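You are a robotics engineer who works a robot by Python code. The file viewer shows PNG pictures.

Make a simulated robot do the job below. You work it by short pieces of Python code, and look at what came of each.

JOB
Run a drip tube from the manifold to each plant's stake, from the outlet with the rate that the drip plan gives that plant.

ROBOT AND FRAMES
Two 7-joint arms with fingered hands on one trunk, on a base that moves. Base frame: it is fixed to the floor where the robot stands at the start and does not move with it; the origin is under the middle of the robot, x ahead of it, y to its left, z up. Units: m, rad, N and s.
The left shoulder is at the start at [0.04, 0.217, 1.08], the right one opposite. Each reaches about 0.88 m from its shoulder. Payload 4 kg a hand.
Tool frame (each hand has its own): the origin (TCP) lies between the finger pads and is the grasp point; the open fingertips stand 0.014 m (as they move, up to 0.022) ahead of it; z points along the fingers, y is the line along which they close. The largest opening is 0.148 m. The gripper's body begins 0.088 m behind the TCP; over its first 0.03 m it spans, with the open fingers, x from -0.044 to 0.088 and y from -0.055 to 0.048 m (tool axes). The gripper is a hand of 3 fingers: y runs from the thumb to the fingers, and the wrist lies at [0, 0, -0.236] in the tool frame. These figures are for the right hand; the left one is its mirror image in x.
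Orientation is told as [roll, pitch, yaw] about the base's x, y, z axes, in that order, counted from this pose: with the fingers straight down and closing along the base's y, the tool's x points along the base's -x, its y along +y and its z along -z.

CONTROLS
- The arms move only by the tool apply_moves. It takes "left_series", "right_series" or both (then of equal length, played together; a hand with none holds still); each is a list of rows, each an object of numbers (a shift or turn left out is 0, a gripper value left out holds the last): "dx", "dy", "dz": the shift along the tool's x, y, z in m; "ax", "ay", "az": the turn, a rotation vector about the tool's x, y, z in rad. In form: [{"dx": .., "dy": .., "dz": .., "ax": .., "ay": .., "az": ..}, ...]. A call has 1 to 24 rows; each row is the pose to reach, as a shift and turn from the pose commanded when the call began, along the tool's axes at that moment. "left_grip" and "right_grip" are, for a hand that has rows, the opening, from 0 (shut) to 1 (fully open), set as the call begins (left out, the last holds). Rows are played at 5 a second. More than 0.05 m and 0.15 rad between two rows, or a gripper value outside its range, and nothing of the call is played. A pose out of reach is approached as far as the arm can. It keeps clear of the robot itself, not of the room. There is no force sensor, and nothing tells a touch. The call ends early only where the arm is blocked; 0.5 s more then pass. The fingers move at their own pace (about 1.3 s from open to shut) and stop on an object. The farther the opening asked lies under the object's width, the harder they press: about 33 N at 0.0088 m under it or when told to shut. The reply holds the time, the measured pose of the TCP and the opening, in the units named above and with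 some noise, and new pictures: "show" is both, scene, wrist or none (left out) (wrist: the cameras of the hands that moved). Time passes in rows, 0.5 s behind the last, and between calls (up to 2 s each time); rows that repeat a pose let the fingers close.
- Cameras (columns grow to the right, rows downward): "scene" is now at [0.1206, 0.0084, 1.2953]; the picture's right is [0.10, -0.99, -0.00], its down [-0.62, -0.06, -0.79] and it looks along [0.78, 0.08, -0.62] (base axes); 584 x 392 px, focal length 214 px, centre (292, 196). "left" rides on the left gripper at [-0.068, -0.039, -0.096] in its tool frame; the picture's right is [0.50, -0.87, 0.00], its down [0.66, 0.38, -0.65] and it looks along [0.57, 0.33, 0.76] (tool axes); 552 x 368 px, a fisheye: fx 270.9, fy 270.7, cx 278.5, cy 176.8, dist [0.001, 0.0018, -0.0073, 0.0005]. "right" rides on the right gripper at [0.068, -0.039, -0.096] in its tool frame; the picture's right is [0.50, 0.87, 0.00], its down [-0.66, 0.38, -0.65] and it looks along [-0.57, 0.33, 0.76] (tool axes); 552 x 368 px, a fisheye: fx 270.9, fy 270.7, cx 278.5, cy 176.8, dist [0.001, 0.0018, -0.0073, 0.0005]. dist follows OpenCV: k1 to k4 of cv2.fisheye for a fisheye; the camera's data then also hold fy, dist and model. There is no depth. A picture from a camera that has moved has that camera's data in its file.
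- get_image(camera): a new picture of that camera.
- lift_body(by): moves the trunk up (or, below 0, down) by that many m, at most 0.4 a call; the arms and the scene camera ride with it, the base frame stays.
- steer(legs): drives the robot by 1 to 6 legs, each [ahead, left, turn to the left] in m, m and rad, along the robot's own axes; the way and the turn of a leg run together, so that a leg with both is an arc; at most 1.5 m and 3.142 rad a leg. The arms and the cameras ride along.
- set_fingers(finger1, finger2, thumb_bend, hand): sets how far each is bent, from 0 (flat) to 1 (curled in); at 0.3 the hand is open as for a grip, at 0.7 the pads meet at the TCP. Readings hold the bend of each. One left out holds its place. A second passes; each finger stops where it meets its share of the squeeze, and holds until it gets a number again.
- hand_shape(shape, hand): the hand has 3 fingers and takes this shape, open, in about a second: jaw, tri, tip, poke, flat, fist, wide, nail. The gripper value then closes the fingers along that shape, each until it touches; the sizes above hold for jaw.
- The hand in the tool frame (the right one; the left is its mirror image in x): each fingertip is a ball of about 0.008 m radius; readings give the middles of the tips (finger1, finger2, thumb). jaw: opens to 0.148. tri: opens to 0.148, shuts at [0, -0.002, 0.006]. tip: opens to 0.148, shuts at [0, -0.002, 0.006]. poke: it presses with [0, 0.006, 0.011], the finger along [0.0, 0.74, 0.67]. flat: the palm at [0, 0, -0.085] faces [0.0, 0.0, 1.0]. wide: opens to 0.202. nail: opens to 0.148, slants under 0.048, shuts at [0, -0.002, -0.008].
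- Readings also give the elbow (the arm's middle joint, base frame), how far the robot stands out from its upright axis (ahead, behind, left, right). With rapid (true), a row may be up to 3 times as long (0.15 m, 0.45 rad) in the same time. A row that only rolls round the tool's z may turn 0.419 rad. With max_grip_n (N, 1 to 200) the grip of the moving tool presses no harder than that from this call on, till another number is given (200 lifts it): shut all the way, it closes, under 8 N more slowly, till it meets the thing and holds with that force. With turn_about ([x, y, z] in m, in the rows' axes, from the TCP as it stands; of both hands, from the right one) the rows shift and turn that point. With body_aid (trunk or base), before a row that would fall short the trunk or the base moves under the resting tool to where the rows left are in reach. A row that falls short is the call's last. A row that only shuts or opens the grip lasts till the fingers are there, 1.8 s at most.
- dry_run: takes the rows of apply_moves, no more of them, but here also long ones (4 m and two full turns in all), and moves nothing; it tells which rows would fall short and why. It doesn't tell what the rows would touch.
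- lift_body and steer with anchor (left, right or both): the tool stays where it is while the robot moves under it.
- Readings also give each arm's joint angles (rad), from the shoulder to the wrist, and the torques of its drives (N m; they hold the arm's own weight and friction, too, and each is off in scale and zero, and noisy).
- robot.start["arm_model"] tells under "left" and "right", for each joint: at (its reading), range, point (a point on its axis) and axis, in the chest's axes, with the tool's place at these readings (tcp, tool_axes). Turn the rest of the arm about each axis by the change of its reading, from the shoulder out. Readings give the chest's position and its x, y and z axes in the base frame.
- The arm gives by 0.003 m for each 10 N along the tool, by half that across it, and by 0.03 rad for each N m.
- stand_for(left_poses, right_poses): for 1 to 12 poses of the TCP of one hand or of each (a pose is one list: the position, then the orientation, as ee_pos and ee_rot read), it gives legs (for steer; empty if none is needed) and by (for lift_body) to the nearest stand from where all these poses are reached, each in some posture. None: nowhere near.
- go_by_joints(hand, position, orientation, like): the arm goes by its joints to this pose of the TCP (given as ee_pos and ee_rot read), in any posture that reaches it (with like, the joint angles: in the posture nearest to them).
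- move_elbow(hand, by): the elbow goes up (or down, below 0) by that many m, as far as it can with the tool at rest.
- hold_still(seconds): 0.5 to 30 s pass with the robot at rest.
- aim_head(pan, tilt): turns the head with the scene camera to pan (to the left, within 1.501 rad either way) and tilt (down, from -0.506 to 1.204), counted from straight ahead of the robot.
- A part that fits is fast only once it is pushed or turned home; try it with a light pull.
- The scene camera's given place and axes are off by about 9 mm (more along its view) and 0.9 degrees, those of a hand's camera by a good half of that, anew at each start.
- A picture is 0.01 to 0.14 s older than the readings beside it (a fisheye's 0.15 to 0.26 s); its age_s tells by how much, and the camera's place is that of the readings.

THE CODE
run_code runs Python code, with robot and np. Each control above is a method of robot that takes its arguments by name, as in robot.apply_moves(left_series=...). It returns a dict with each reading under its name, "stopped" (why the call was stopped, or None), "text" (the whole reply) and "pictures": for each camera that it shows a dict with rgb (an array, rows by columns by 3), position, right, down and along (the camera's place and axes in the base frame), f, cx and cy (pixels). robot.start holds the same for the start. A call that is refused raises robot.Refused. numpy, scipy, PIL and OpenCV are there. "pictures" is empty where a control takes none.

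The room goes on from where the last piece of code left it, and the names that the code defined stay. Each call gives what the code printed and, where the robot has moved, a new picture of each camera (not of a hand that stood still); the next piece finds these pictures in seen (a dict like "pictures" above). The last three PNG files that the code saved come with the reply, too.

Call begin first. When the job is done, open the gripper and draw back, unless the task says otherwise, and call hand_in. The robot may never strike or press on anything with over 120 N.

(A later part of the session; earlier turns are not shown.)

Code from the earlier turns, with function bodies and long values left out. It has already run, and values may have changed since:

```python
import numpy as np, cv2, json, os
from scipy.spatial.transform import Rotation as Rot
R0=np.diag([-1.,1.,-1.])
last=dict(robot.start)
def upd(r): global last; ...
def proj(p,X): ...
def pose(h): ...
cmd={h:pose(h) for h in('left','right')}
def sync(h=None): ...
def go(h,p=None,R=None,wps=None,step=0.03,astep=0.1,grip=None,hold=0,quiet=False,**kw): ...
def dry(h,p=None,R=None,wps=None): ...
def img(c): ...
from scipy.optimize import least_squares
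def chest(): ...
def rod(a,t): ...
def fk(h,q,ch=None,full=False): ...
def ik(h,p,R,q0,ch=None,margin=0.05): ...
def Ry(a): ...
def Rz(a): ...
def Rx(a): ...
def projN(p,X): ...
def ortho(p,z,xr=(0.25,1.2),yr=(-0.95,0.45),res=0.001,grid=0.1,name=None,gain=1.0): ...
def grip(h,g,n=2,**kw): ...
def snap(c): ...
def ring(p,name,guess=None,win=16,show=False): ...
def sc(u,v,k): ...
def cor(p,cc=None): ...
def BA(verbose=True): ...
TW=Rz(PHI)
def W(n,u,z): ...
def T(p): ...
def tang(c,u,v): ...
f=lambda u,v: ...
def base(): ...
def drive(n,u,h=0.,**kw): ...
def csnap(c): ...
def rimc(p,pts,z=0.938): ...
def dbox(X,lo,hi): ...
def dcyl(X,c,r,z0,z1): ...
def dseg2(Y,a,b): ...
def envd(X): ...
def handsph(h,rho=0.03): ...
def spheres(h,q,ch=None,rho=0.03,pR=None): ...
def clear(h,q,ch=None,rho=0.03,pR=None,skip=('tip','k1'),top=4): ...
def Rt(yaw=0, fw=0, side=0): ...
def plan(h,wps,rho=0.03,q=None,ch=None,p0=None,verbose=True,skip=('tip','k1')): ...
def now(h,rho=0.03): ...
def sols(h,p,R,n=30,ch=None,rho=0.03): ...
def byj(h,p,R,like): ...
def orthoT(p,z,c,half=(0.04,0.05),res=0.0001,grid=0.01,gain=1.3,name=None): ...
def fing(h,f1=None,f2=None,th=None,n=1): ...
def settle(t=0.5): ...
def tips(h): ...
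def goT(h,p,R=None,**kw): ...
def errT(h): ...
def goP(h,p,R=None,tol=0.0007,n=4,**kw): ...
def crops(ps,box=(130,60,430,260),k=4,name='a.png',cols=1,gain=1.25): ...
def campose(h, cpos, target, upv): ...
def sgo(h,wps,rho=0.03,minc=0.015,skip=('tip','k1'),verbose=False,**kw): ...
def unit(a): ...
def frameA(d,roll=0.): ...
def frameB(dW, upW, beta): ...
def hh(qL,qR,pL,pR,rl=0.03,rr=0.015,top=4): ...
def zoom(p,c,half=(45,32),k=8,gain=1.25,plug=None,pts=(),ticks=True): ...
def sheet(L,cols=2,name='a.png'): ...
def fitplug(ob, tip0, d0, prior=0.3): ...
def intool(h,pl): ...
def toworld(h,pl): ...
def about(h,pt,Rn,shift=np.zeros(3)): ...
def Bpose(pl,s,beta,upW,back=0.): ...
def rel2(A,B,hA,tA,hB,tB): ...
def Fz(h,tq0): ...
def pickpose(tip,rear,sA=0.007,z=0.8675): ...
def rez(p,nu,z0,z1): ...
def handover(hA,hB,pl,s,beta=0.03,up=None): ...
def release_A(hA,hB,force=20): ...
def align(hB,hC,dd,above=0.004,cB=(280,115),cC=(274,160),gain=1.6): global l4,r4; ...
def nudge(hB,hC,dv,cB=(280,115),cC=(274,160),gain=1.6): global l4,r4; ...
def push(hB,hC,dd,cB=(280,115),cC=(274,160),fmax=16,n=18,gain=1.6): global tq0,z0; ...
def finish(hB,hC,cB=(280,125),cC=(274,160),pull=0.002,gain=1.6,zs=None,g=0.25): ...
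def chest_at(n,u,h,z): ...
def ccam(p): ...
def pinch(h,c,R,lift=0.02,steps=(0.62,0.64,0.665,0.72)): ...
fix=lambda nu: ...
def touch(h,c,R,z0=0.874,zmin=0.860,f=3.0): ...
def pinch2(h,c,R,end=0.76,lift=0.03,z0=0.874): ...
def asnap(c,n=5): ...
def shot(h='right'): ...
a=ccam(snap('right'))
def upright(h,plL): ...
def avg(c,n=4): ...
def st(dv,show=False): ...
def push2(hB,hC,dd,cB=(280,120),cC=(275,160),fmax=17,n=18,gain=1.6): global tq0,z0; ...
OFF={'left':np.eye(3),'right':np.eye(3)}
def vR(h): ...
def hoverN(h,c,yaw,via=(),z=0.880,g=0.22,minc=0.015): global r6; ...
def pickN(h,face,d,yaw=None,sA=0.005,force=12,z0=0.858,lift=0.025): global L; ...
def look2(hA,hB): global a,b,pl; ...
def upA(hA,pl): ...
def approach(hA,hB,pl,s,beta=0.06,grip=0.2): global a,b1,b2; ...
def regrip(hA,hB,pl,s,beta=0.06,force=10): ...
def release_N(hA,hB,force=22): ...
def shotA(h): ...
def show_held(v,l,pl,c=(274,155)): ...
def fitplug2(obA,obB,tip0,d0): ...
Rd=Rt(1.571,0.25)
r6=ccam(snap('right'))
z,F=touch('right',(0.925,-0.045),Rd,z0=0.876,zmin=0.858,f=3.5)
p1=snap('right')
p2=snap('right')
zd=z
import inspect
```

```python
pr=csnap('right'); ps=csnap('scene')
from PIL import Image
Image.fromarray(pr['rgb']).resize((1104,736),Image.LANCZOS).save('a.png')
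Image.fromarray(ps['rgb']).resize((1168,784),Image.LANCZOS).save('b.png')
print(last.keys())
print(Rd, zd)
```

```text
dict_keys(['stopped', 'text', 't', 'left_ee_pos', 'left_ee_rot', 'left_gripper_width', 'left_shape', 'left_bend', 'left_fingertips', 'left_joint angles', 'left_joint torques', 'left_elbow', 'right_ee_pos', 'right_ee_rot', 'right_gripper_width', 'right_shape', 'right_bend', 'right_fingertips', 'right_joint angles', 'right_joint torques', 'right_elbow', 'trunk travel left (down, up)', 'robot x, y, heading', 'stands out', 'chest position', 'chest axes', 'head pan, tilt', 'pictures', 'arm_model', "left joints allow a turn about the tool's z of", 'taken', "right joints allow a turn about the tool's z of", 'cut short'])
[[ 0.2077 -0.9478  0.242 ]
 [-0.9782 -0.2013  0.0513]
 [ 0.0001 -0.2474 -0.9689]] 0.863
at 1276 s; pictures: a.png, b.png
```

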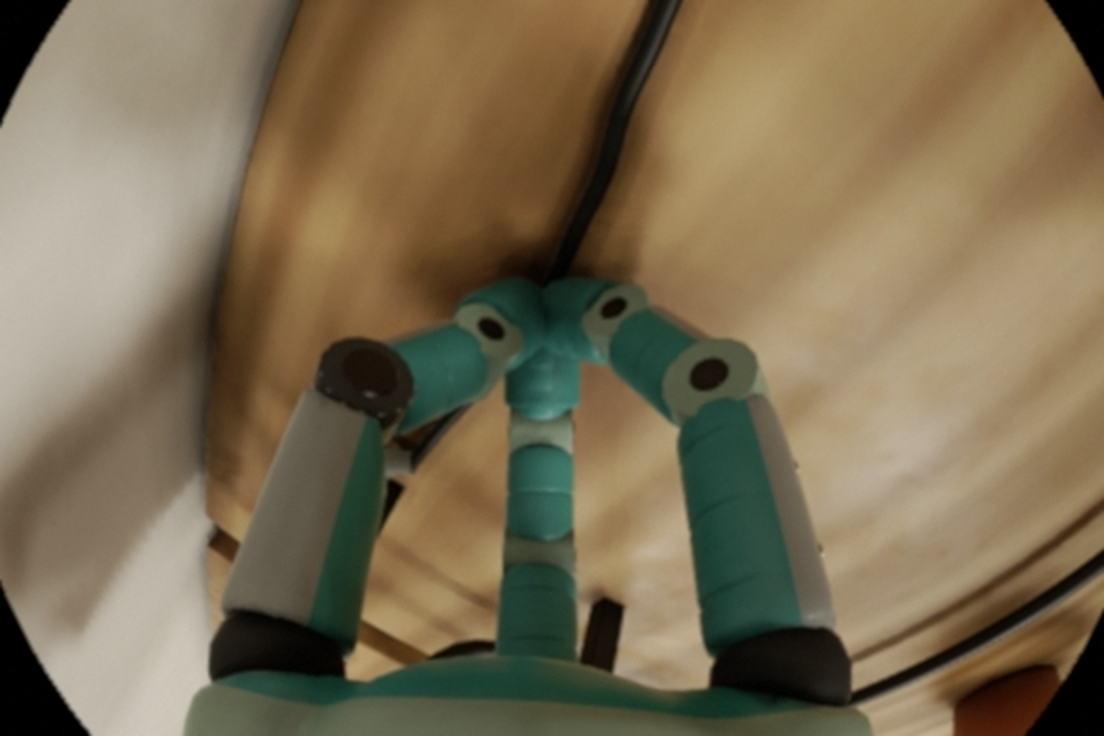

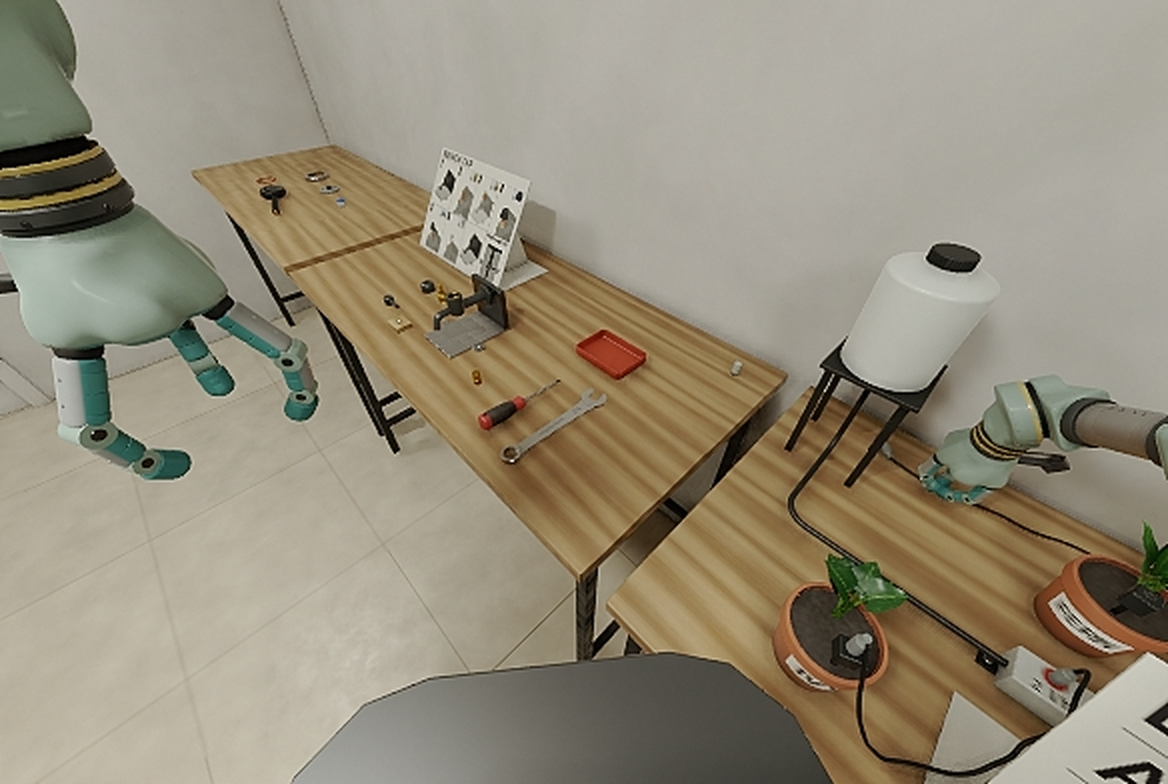

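```python
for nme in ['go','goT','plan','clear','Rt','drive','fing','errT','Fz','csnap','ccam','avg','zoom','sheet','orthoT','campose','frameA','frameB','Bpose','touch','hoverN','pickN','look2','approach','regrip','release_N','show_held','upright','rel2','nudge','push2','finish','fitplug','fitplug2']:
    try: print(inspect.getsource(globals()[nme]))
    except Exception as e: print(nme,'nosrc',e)
a=avg('scene')
sheet([zoom(a,(455,232),(45,32),10)],1)
```

```text
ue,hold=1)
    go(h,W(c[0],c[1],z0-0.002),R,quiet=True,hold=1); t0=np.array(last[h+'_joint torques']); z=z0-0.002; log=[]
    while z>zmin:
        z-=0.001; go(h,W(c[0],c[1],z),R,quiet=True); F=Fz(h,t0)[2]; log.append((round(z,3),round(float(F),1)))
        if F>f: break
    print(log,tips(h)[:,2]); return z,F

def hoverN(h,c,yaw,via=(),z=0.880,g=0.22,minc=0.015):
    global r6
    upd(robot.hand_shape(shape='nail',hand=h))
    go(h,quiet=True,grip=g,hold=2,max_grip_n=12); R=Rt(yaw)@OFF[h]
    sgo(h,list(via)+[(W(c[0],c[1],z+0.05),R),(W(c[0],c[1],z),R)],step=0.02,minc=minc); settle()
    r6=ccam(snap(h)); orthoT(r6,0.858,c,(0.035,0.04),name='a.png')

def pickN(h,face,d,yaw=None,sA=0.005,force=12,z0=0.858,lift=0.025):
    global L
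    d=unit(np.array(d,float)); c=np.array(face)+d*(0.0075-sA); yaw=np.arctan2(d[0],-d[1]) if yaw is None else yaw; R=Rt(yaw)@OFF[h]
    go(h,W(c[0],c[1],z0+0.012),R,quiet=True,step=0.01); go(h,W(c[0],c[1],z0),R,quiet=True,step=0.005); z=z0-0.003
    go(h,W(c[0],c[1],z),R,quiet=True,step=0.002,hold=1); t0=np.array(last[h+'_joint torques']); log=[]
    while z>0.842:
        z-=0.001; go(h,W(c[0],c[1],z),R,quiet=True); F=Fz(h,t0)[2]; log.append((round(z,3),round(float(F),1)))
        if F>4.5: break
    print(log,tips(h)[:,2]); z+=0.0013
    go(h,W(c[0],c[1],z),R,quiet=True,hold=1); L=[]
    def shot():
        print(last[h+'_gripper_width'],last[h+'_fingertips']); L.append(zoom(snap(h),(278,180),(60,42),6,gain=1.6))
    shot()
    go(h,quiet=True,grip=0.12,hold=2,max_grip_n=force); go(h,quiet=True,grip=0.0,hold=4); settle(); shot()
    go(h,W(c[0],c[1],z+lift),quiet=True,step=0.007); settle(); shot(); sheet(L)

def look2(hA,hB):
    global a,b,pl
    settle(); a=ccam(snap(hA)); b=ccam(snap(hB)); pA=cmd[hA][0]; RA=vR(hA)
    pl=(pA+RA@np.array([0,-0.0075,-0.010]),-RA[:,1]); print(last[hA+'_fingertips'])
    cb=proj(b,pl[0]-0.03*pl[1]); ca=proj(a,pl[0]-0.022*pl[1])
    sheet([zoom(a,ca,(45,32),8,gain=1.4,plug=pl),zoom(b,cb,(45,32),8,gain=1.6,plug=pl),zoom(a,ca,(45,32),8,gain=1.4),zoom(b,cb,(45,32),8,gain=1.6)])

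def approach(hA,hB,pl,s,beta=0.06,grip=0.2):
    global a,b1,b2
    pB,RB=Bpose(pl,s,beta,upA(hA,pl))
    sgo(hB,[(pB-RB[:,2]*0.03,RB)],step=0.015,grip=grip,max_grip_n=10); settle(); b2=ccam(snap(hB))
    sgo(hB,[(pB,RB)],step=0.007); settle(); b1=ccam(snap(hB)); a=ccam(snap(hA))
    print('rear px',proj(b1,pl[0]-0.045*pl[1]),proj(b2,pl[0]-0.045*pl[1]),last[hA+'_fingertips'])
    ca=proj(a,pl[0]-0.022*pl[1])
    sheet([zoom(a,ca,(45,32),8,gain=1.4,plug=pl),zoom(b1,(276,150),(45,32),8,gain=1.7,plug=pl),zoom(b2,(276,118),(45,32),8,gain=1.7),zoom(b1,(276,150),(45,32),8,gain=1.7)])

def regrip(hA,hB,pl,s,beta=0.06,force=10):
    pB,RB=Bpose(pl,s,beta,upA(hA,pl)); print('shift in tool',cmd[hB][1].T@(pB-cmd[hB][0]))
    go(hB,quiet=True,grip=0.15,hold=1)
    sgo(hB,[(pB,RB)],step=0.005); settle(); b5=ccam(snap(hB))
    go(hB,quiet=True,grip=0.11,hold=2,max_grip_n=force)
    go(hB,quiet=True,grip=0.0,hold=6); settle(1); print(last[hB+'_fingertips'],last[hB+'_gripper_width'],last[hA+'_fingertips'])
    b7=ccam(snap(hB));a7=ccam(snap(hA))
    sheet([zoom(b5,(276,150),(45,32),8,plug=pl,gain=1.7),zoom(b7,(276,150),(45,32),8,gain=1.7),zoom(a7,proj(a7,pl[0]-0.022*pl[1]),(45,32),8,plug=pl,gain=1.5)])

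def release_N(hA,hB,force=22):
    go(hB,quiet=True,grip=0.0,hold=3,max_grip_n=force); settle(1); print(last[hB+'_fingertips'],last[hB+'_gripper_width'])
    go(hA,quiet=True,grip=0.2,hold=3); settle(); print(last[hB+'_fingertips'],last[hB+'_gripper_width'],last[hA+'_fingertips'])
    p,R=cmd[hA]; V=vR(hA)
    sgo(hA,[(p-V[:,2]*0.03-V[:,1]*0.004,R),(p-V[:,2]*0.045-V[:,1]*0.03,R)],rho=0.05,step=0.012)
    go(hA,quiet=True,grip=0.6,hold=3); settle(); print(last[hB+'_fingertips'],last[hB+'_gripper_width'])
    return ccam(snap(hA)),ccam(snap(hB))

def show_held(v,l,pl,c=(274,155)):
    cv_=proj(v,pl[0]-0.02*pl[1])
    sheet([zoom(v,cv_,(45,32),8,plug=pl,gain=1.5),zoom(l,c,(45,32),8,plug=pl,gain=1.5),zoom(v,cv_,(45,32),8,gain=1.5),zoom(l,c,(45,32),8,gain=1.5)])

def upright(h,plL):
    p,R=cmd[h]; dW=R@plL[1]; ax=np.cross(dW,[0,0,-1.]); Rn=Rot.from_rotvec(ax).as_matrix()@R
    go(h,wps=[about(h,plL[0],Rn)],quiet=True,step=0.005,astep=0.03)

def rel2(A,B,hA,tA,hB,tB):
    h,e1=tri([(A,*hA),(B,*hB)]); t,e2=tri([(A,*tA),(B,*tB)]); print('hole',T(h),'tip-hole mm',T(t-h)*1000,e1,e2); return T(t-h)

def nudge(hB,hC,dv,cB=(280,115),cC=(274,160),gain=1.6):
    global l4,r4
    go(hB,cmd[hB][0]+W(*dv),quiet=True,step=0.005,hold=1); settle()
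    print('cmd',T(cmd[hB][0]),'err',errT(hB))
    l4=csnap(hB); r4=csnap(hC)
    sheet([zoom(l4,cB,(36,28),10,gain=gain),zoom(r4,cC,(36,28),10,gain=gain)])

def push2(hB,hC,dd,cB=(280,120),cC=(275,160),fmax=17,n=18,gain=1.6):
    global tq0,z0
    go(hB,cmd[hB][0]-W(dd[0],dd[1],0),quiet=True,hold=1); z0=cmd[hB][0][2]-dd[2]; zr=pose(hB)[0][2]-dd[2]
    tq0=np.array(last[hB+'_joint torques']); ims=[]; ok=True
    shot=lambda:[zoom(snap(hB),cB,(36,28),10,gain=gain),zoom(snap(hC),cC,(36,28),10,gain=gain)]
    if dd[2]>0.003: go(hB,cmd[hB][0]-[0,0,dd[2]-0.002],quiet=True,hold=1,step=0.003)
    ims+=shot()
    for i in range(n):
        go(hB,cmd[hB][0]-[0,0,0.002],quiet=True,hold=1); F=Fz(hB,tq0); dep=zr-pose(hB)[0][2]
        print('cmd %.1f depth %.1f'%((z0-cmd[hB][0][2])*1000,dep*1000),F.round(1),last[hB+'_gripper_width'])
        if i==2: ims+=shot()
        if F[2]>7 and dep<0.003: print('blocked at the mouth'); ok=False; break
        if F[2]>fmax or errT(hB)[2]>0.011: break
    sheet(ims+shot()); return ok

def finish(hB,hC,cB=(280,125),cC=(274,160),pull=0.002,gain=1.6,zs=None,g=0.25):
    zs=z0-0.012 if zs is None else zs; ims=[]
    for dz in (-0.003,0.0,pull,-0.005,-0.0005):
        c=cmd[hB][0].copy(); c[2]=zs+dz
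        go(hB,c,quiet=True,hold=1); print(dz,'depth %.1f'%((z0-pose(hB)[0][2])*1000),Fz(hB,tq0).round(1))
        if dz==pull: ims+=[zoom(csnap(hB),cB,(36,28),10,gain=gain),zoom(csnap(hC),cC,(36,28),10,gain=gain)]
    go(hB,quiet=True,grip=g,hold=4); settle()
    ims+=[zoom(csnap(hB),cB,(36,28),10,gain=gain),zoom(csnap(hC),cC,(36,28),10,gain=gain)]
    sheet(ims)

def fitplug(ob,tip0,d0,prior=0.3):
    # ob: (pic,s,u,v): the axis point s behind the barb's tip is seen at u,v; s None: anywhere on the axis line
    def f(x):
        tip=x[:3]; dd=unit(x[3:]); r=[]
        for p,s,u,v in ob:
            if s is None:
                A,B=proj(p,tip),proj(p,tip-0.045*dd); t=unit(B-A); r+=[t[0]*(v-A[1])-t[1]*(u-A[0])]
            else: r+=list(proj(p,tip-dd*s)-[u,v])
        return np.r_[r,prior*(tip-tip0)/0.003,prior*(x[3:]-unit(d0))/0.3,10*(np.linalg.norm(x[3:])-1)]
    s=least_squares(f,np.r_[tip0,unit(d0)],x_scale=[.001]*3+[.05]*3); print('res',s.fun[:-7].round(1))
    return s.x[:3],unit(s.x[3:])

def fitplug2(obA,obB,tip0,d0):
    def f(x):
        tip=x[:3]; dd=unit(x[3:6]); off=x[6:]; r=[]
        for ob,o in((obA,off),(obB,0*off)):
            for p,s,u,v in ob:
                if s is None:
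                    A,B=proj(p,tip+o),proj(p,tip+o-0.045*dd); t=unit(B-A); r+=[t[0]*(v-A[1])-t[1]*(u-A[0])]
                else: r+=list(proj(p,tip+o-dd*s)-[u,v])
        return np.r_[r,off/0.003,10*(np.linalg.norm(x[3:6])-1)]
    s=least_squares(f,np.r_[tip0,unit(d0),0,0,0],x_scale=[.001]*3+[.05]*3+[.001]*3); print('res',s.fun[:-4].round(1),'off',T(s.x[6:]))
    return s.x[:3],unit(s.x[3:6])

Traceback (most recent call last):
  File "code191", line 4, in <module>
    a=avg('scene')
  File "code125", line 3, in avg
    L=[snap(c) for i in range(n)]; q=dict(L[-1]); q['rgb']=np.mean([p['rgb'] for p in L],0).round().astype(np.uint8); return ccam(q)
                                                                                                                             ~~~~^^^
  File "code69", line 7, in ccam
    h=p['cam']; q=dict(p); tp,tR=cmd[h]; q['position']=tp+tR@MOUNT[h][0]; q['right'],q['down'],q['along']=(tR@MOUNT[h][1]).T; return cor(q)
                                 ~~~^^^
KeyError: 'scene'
at 1276 s; pictures: none, as the robot has not moved
```

```python
s_=snap('scene')
sheet([zoom(s_,(455,232),(45,32),10)],1)
```

```text
at 1276 s; pictures: a.png
```

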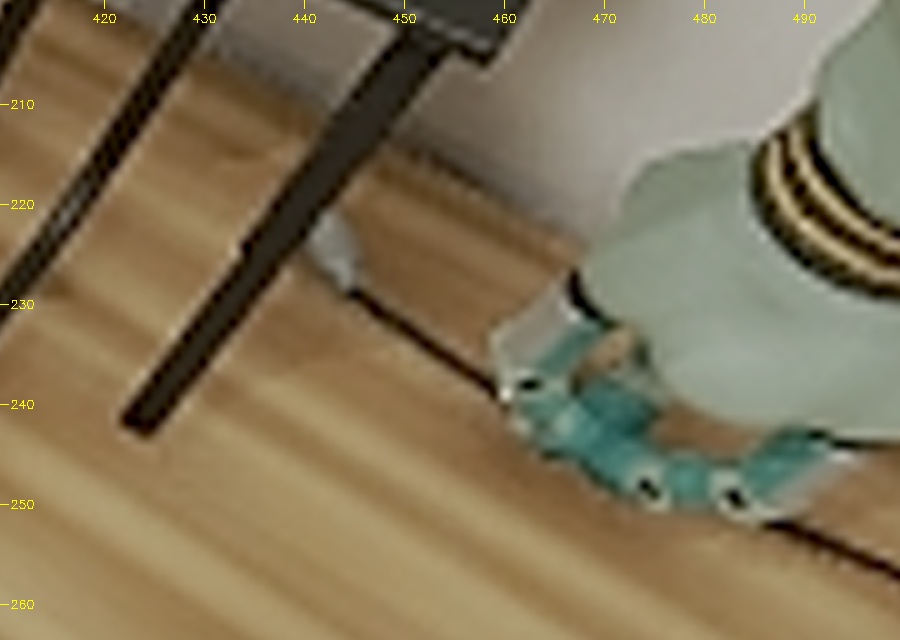

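```python
print(T(cmd['right'][0]))
wps=[(W(0.862,-0.075,0.8627),Rd),(W(0.83,-0.08,0.8627),Rd)]
plan('right',wps)
```

```text
[ 0.88   -0.045   0.8627]
[ 0.862  -0.075   0.8627] ik 0.000 q [ 1.5   1.25 -2.18  1.17 -1.77  0.9   0.65] elb [ 0.61 -0.21  1.25] 
   way [(0.03, 'table', 'k2'), (0.04, 'fern_plant', 'cam'), (0.063, 'fern', 'k2')] end [(0.03, 'table', 'k2'), (0.04, 'fern_plant', 'cam')]
[ 0.83   -0.08    0.8627] ik 0.000 q [ 1.54  1.33 -2.19  1.36 -1.93  0.92  0.81] elb [ 0.6  -0.23  1.25] 
   way [(0.02, 'fern_plant', 'cam'), (0.03, 'table', 'k2'), (0.041, 'fern', 'cam')] end [(0.02, 'fern_plant', 'cam'), (0.03, 'table', 'k2')]
at 1276 s; pictures: none, as the robot has not moved
```

```python
tq=np.array(last['right_joint torques'])
sgo('right',[(W(0.865,-0.072,0.8627),Rd),(W(0.835,-0.072,0.8627),Rd)],step=0.006)
settle()
s_=snap('scene'); pr=csnap('right')
sheet([zoom(s_,(460,240),(45,32),8),zoom(pr,(276,184),(180,128),2)],2)
print(Fz('right',tq))
```

```text
right [ 0.8367 -0.0698  0.866 ] err [0.0017 0.0022 0.0033] q [1.55, 1.318, -2.187, 1.351, -1.934, 0.927, 0.81] way (0.029, 'fern_plant', 'cam') now (0.031, 'fern_plant', 'cam')
[-1.1079 -0.9183  9.4016]
at 1279 s; pictures: scene, right, a.png
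```

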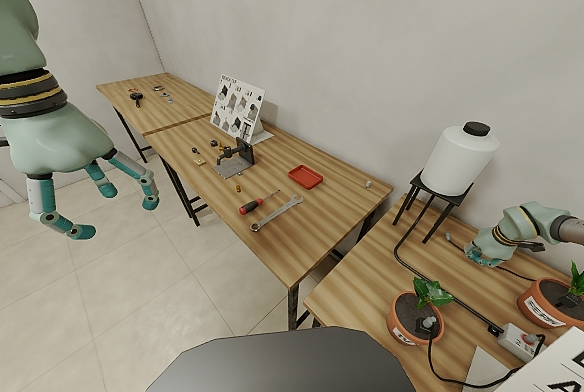

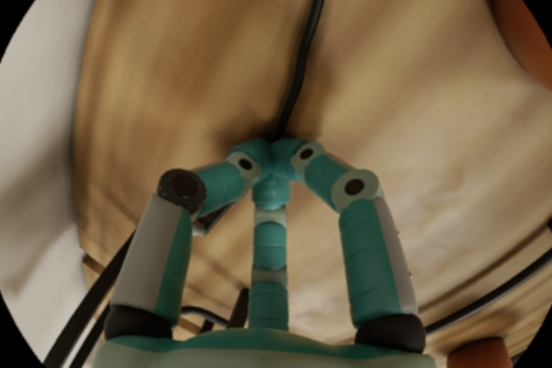

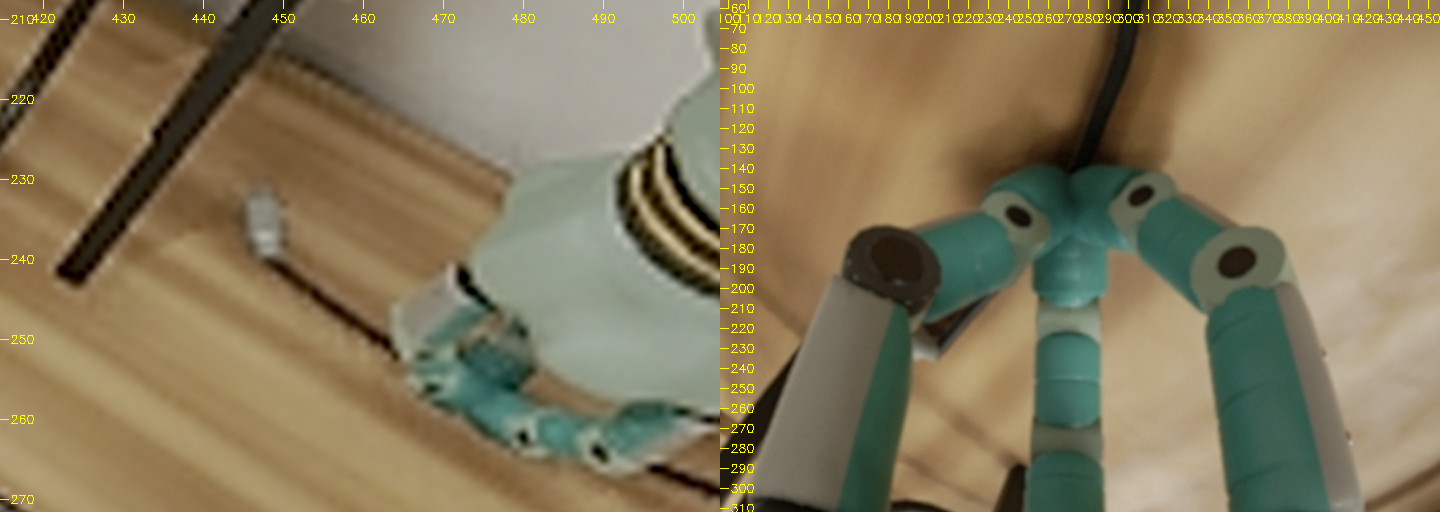

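```python
def onz(p,u,v,z=0.858):
    f=lambda x: proj(p,W(x[0],x[1],z))-[u,v]
    s=least_squares(f,[0.8,-0.1]); return s.x
sc=csnap('scene')
print(onz(sc,447.5,235),onz(sc,448.5,239.5),onz(sc,424,243,0.85))
Rd2=Rt(1.571,0.1)
plan('right',[(W(0.80,-0.062,0.8630),Rd),(W(0.76,-0.058,0.8630),Rd)])
S=spheres('right',last['right_joint angles'],None,0.03,cmd['right'])
for s in S: print(s[2],(T(s[0])-T(cmd['right'][0])).round(3),s[1])
```

```text
[0.8667 0.0224] [0.8487 0.0133] [0.78   0.0668]
[ 0.8   -0.062  0.863] ik 0.000 q [ 1.56  1.34 -2.2   1.5  -2.07  0.96  0.97] elb [ 0.6  -0.24  1.26] 
   way [(0.031, 'fern_plant', 'cam'), (0.031, 'table', 'k2'), (0.042, 'fern', 'cam')] end [(0.031, 'fern_plant', 'cam'), (0.031, 'table', 'k2')]
[ 0.76  -0.058  0.863] ik 0.000 q [ 1.57  1.39 -2.21  1.68 -2.23  1.02  1.13] elb [ 0.59 -0.26  1.26] 
   way [(0.031, 'table', 'k2'), (0.035, 'fern_plant', 'cam'), (0.039, 'fern', 'cam')] end [(0.031, 'table', 'k2'), (0.04, 'fern', 'cam')]
palm [-0.028 -0.     0.111] 0.052
flange [-0.042 -0.     0.165] 0.045
cam [ 0.013 -0.072  0.117] 0.025
camcable [-0.001 -0.06   0.144] 0.015
tip [-0.013 -0.026 -0.01 ] 0.008
k1 [-0.023 -0.036  0.006] 0.011
k2 [-0.033 -0.043  0.029] 0.012
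k3 [-0.037 -0.038  0.058] 0.012
tip [-0.013  0.026 -0.01 ] 0.008
k1 [-0.023  0.036  0.006] 0.011
k2 [-0.033  0.043  0.029] 0.012
k3 [-0.037  0.038  0.058] 0.012
tip [0.031 0.    0.002] 0.008
k1 [0.038 0.    0.022] 0.011
k2 [0.04  0.    0.047] 0.012
k3 [0.027 0.    0.074] 0.012
wrist [-0.061 -0.002  0.228] 0.068
wrist2 [-0.086 -0.033  0.258] 0.062
fore [-0.117 -0.069  0.294] 0.05
fore [-0.142 -0.1    0.325] 0.05
fore2 [-0.159 -0.12   0.344] 0.06
elbow [-0.23  -0.159  0.392] 0.08
upper [-0.435 -0.082  0.404] 0.06
upper [-0.367 -0.107  0.4  ] 0.06
upper [-0.298 -0.133  0.396] 0.06
at 1279 s; pictures: none, as the robot has not moved
```

```python
sgo('right',[(W(0.80,-0.066,0.8632),Rd),(W(0.76,-0.064,0.8635),Rd)],step=0.006)
settle()
s_=csnap('scene'); pr=csnap('right')
sheet([zoom(s_,(460,260),(45,32),8),zoom(pr,(276,184),(180,128),2)],2)
```

```text
right [ 0.7612 -0.0625  0.8653] err [0.0012 0.0015 0.0018] q [1.578, 1.426, -2.189, 1.705, -2.246, 1.038, 1.107] way (0.026, 'fern_plant', 'cam') now (0.033, 'table', 'k2')
at 1283 s; pictures: scene, right, a.png
```

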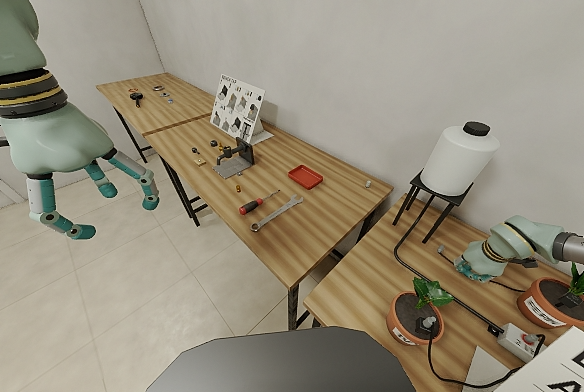

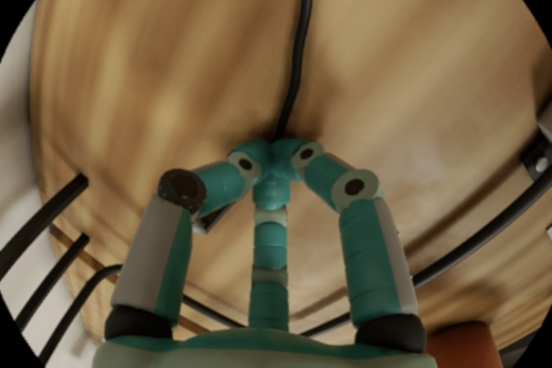

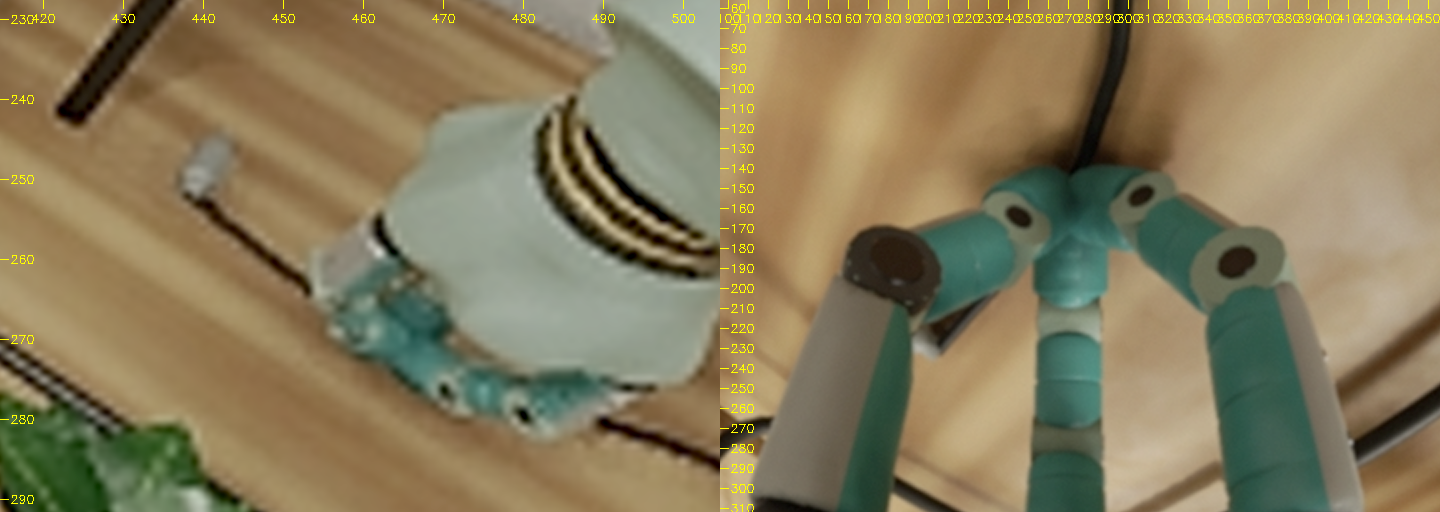

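```python
sgo('right',[(W(0.722,-0.064,0.8632),Rd)],step=0.006)
sgo('right',[(W(0.722,-0.064,0.875),Rd),(W(0.722,-0.06,0.93),Rd)],step=0.012)
settle()
s_=csnap('scene'); pr=ccam(snap('right'))
orthoT(pr,0.856,(0.75,-0.04),(0.09,0.11),res=0.00025,grid=0.02,name='a.png')
sheet([zoom(s_,(450,265),(45,32),8)],1,'b.png')
```

```text
right [ 0.7243 -0.0614  0.8663] err [0.0023 0.0026 0.0031] q [1.564, 1.47, -2.185, 1.861, -2.379, 1.098, 1.229] way (0.031, 'table', 'k2') now (0.034, 'table', 'k2')
right [ 0.7239 -0.0587  0.9301] err [0.0019 0.0013 0.0001] q [1.676, 1.55, -2.066, 1.948, -2.368, 1.361, 1.037] way (0.043, 'table', 'k2') now (0.058, 'fern_plant', 'cam')
at 1288 s; pictures: scene, right, a.png, b.png
```

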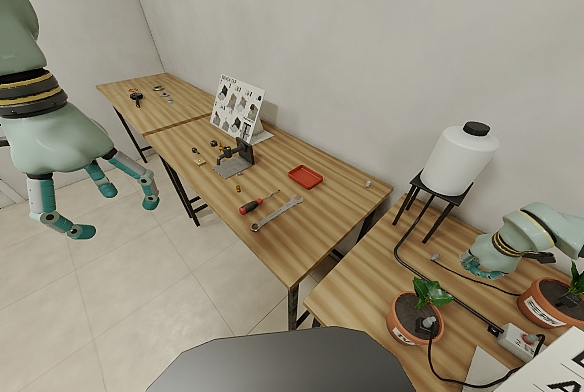

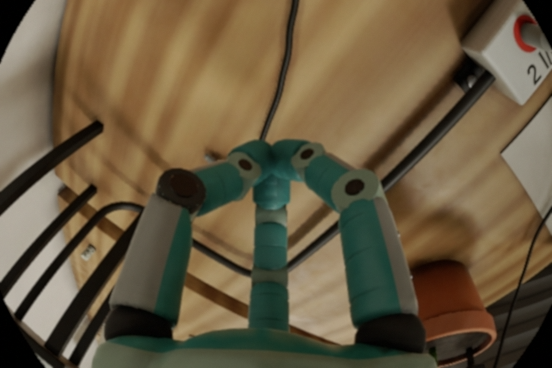

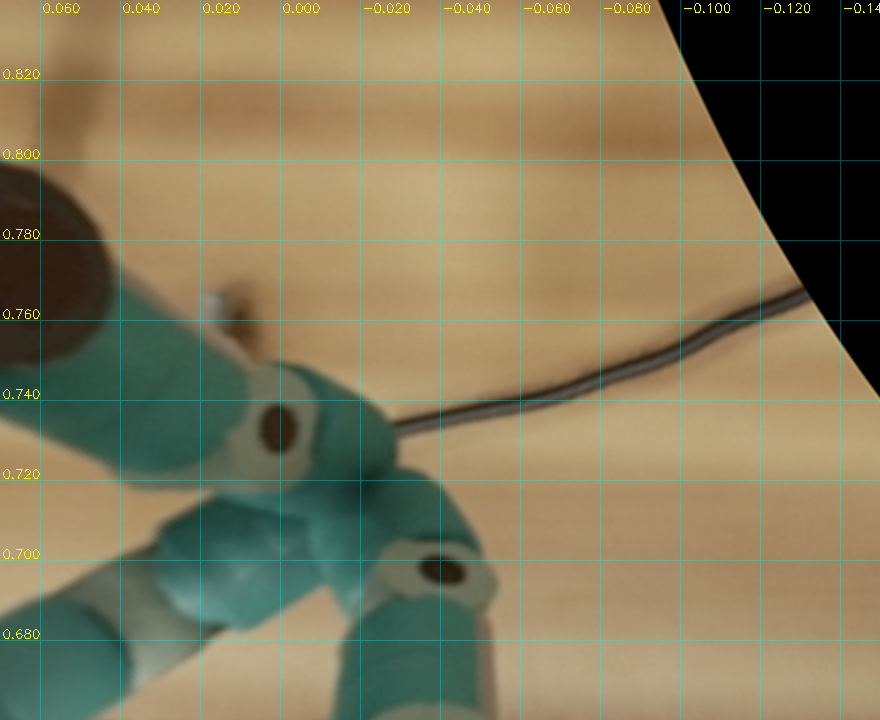

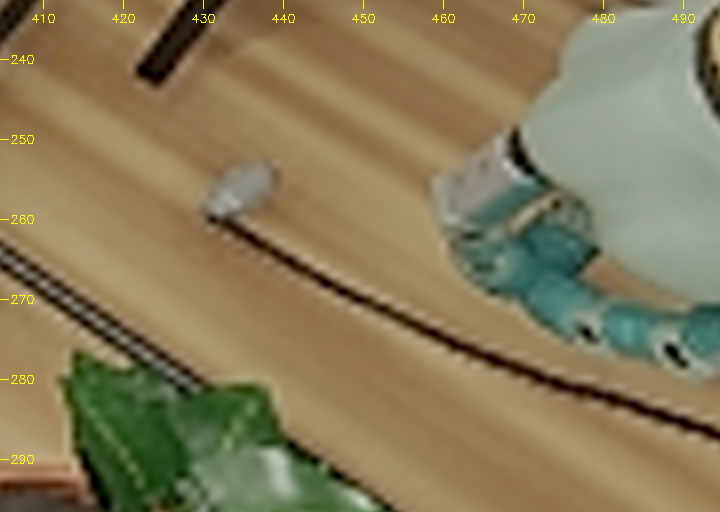

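```python
sc=s_
for px in [(431,259.5),(438.5,254),(440,264.8),(450,270.3),(460,274.8)]: print(onz(sc,*px,0.855))
Re=Rt(2.5,0.12)
plan('right',[(W(0.725,-0.04,0.93),Re),(W(0.725,-0.018,0.90),Re),(W(0.725,-0.018,0.864),Re),(W(0.72,-0.105,0.864),Re)])
sgo('right',[(W(0.725,-0.04,0.93),Re),(W(0.727,-0.018,0.885),Re)],step=0.015)
settle(); pr=ccam(snap('right'))
orthoT(pr,0.853,(0.735,-0.02),(0.05,0.06),res=0.00015,grid=0.01,name='a.png'); print(tips('right'))
```

```text
[0.7274 0.0254]
[0.7662 0.0158]
[ 0.7288 -0.0018]
[ 0.7318 -0.0303]
[ 0.7382 -0.0568]
[ 0.725 -0.04   0.93 ] ik 0.000 q [ 1.71  1.46 -2.09  1.8  -2.16  1.37 -0.02] elb [ 0.59 -0.27  1.27] 
   way [(0.049, 'tank', 'k2'), (0.083, 'sign', 'elbow'), (0.091, 'fern', 'k2')] end [(0.049, 'tank', 'k2'), (0.083, 'sign', 'elbow')]
[ 0.725 -0.018  0.9  ] ik 0.000 q [ 1.62  1.37 -2.1   1.75 -2.13  1.25  0.08] elb [ 0.6  -0.25  1.26] 
   way [(0.029, 'tank', 'k2'), (0.069, 'table', 'k2'), (0.084, 'sign', 'elbow')] end [(0.029, 'tank', 'k2'), (0.069, 'table', 'k2')]
[ 0.725 -0.018  0.864] ik 0.000 q [ 1.52  1.32 -2.11  1.69 -2.11  1.13  0.14] elb [ 0.61 -0.23  1.25] 
   way [(0.029, 'tank', 'k2'), (0.033, 'table', 'k2'), (0.077, 'sign', 'elbow')] end [(0.029, 'tank', 'k2'), (0.033, 'table', 'k2')]
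[ 0.72  -0.105  0.864] ik 0.000 q [ 1.52  1.53 -2.13  1.75 -2.13  1.09  0.  ] elb [ 0.57 -0.3   1.26] 
   way [(0.027, 'fern', 'k2'), (0.033, 'table', 'k2'), (0.045, 'fern_stake', 'k2')] end [(0.027, 'fern', 'k2'), (0.033, 'table', 'k2')]
right [ 0.7267 -0.0171  0.8838] err [-0.0003  0.0009 -0.0012] q [1.527, 1.365, -2.037, 1.733, -2.138, 1.216, 0.091] way (0.028, 'tank', 'k2') now (0.027, 'tank', 'k2')
[[ 0.7291 -0.0232  0.8778]
 [ 0.7204 -0.0173  0.8773]
 [ 0.7303 -0.0128  0.8787]]
at 1292 s; pictures: scene, right, a.png
```

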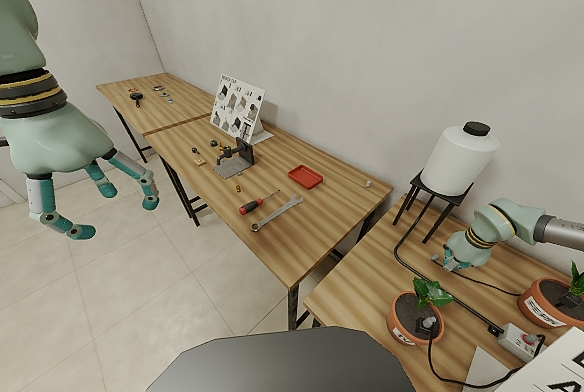

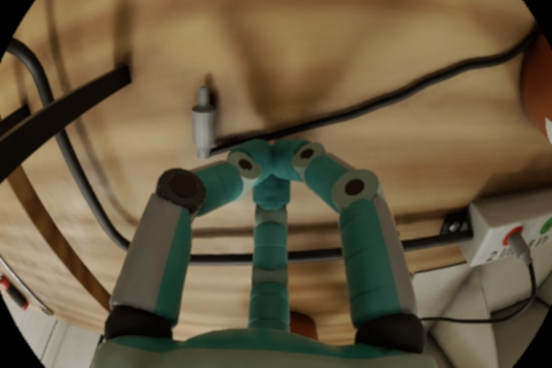

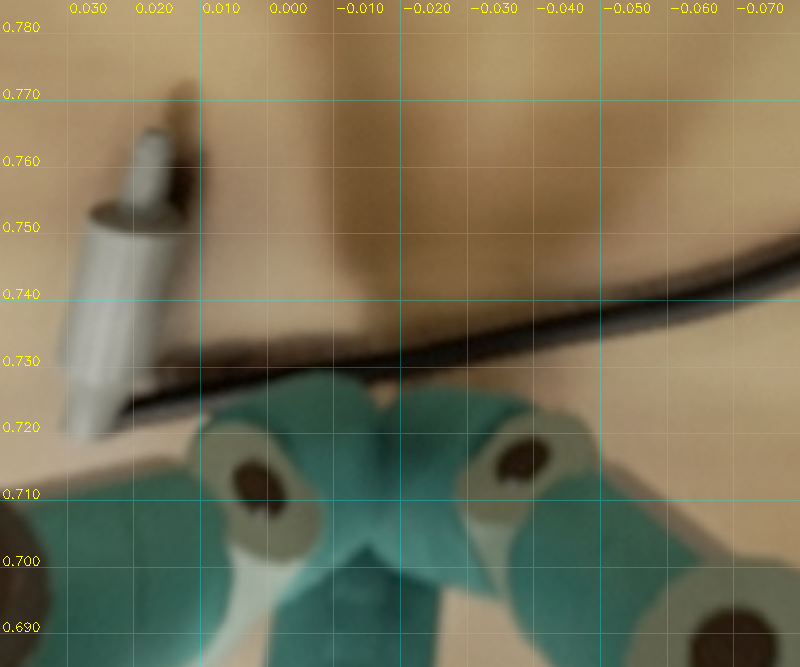

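```python
z,F=touch('right',(0.7295,-0.018),Re,z0=0.875,zmin=0.860,f=5.0)
zd=z-0.001
sgo('right',[(W(0.7295,-0.018,zd),Re),(W(0.726,-0.06,zd),Re)],step=0.005); settle()
pr=ccam(snap('right'))
orthoT(pr,0.855,(0.735,-0.04),(0.05,0.07),res=0.00015,grid=0.01,name='a.png')
```

```text
[(0.872, 2.1), (0.871, 0.7), (0.87, 1.5), (0.869, -2.8), (0.868, -1.3), (0.867, 5.2)] [0.8642 0.8616 0.863 ]
right [ 0.7274 -0.0581  0.8687] err [0.0014 0.0019 0.0027] q [1.466, 1.443, -2.033, 1.73, -2.131, 1.134, 0.052] way (0.027, 'tank', 'k2') now (0.037, 'table', 'k2')
at 1300 s; pictures: scene, right, a.png
```

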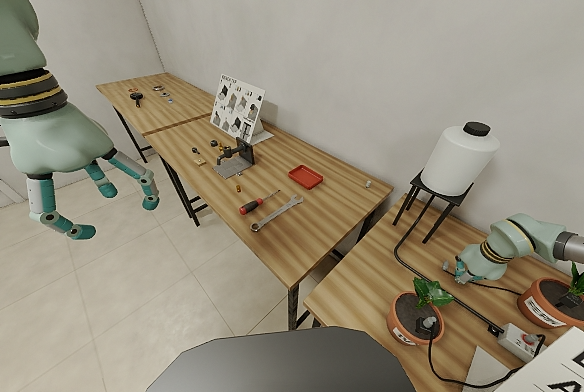

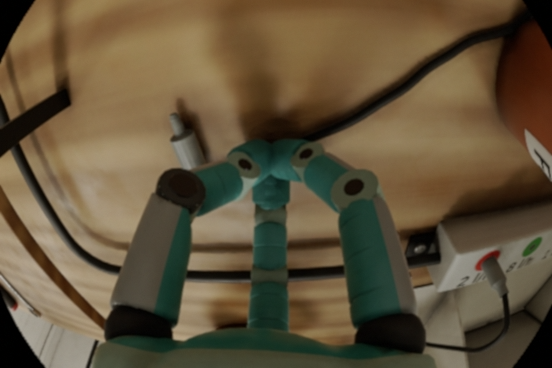

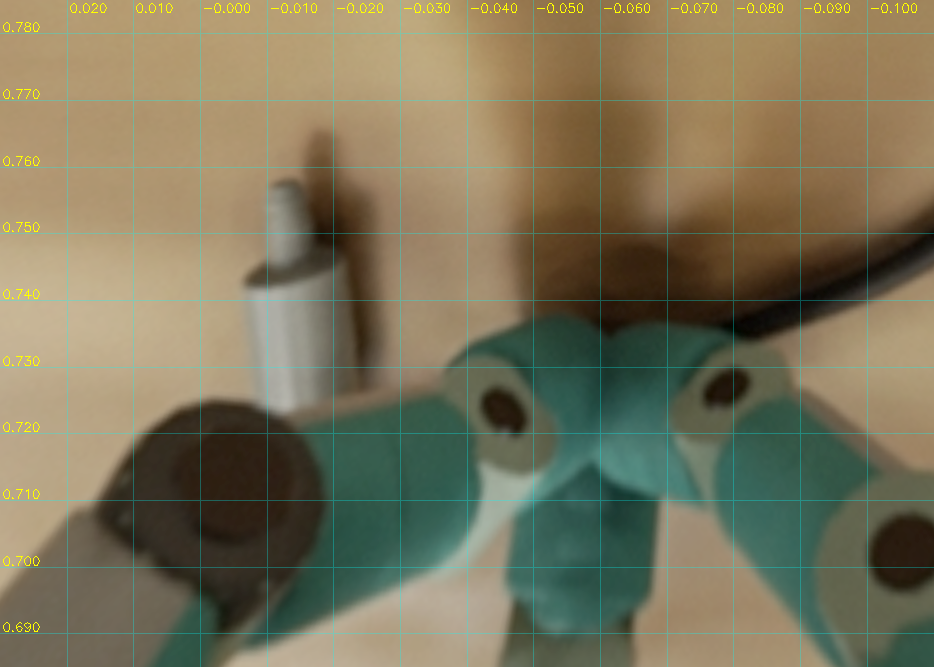

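```python
sgo('right',[(W(0.727,-0.106,zd),Re)],step=0.005); settle()
sgo('right',[(W(0.727,-0.106,0.878),Re),(W(0.725,-0.085,0.90),Re)],step=0.006); settle()
pr=ccam(snap('right'))
orthoT(pr,0.858,(0.74,-0.07),(0.05,0.07),res=0.00015,grid=0.01,name='a.png')
```

```text
right [ 0.7284 -0.1042  0.8678] err [0.0014 0.0018 0.0018] q [1.447, 1.543, -2.026, 1.733, -2.11, 1.103, -0.037] way (0.023, 'fern', 'k2') now (0.024, 'fern', 'k2')
right [ 0.7262 -0.085   0.899 ] err [ 0.0012  0.     -0.001 ] q [1.494, 1.55, -1.958, 1.794, -2.155, 1.257, -0.054] way (0.023, 'fern', 'k2') now (0.043, 'fern', 'k2')
at 1305 s; pictures: scene, right, a.png
```

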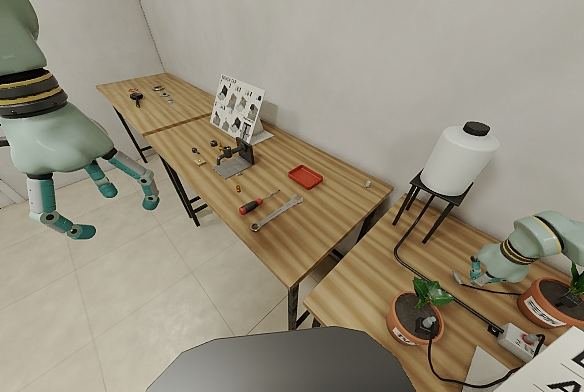

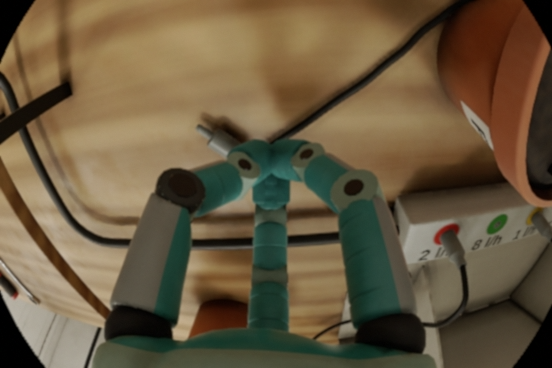

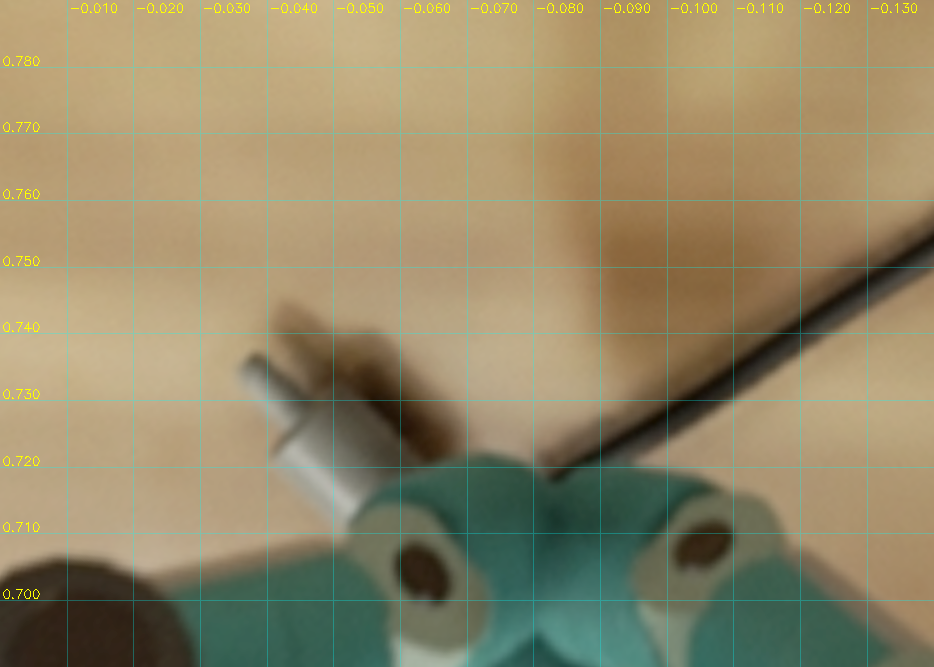

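```python
Rr=Rt(2.5,0.12)
wps=[(W(0.71,-0.08,1.0),Rr),(W(0.66,-0.07,1.15),Rt(2.3,0.1)),(W(0.55,-0.04,1.21),Rt(2.0,0.0)),(W(0.46,-0.05,1.21),Rt(2.0,0))]
plan('right',wps)
print(T(last['left_elbow']),T(last['right_elbow']),last['stands out'],last['trunk travel left (down, up)'])
```

```text
[ 0.71 -0.08  1.  ] ik 0.000 q [ 1.64  1.63 -1.77  1.93 -2.25  1.69 -0.23] elb [ 0.55 -0.33  1.27] 
   way [(0.055, 'fern', 'k2'), (0.067, 'fern_stake', 'k2'), (0.071, 'sign', 'elbow')] end [(0.074, 'sign', 'elbow'), (0.082, 'fern_plant', 'k2')]
[ 0.66 -0.07  1.15] ik 0.000 q [ 1.84  1.6  -1.44  2.05 -2.44  2.45 -0.33] elb [ 0.56 -0.32  1.28] 
   way [(0.076, 'sign', 'elbow'), (0.095, 'tank', 'k2'), (0.099, 'fern_plant', 'k2')] end [(0.089, 'sign', 'elbow'), (0.11, 'tank', 'k2')]
[ 0.55 -0.04  1.21] ik 0.000 q [ 1.94  1.46 -1.28  2.25 -2.31  2.79  0.15] elb [ 0.58 -0.28  1.31] 
   way [(0.094, 'sign', 'elbow'), (0.123, 'tank', 'k2'), (0.153, 'ivy_plant', 'k2')] end [(0.118, 'sign', 'elbow'), (0.179, 'tank', 'k2')]
[ 0.46 -0.05  1.21] ik 0.013 q [ 1.88  1.38 -1.03  2.46 -1.92  2.67  0.62] elb [ 0.59 -0.26  1.32] 
   way [(0.12, 'sign', 'elbow'), (0.186, 'strut', 'upper'), (0.194, 'ivy_plant', 'k2')] end [(0.13, 'sign', 'elbow'), (0.19, 'strut', 'upper')]
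[-0.1584  0.4786  1.4463] [ 0.5704 -0.3065  1.2614] [0.438, 0.276, 0.547, 0.647] [-0.443, 0.062]
at 1305 s; pictures: none, as the robot has not moved
```

```python
sgo('right',[(W(0.71,-0.08,1.0),Rr),(W(0.66,-0.07,1.13),Rt(2.4,0.15)),(W(0.60,-0.05,1.18),Rt(2.3,0.2))])
upd(robot.lift_body(by=0.045)); upd(robot.hold_still(seconds=0.5)); sync()
print(T(pose('right')[0]),T(pose('left')[0]),last['chest position'],T(last['right_elbow']))
drive(0.068,0.003,0.0)
print(T(pose('right')[0]),T(pose('left')[0]),last['left_joint angles'],last['right_joint angles'])
```

```text
right [ 0.5991 -0.0514  1.177 ] err [-0.0009 -0.0014 -0.003 ] q [1.798, 1.557, -1.237, 2.33, -2.471, 2.628, -0.152] way (0.051, 'fern', 'k2') now (0.101, 'sign', 'elbow')
[ 0.5995 -0.0519  1.2212] [0.1174 0.4361 1.2849] [0.0695, 0.017, 1.3194] [ 0.5681 -0.3084  1.3376]
base [0.0694 0.0008 0.0179] [0.439, 0.276, 0.547, 0.651]
[ 0.369  -0.4395  1.2225] [0.4345 0.2424 1.2864] [2.344, 0.871, -1.862, 2.082, -1.648, 1.977, 1.134] [1.819, 1.555, -1.257, 2.327, -2.475, 2.635, -0.159]
at 1313 s; pictures: scene, right, left
```

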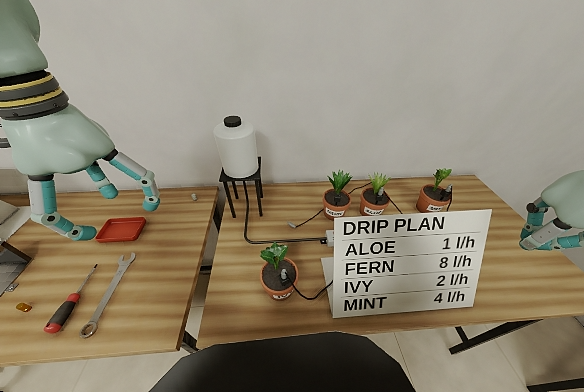

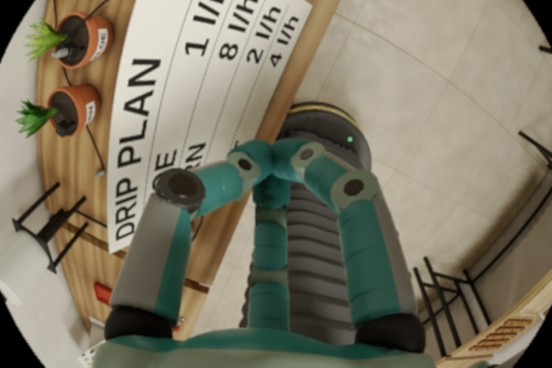

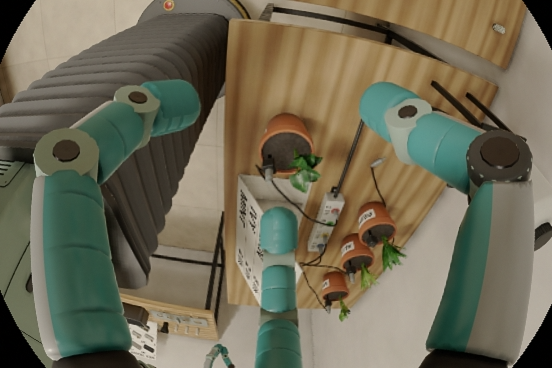

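```python
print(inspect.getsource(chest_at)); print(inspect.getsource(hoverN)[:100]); print(OFF)
def yawof(h):
    R=TW.T@cmd[h][1]@R0.T; return Rot.from_matrix(R).as_euler('xyz').round(2)
print(yawof('left'),yawof('right'))
for bu in (-0.12,-0.2):
    ch=chest_at(0.097,bu,0.0)
    q=np.array(last['left_joint angles']); p0=fk('left',q,ch)[:2]
    print('base u',bu,T(p0[0]))
    plan('left',[(W(0.62,0.0,1.22),Rt(2.37)),(W(0.70,-0.04,1.10),Rt(2.37)),(W(0.727,-0.046,0.93),Rt(2.37)),(W(0.727,-0.046,0.852),Rt(2.37))],q=q,ch=ch,p0=p0)
```

```text
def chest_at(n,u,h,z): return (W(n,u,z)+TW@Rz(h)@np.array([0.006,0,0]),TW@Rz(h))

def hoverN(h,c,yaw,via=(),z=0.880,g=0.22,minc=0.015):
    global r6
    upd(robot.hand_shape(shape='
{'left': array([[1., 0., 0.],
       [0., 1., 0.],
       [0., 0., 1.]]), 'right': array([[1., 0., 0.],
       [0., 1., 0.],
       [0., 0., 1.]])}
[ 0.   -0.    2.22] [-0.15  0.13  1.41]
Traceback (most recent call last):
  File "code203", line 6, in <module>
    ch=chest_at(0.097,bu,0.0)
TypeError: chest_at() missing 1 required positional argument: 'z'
at 1313 s; pictures: none, as the robot has not moved
```

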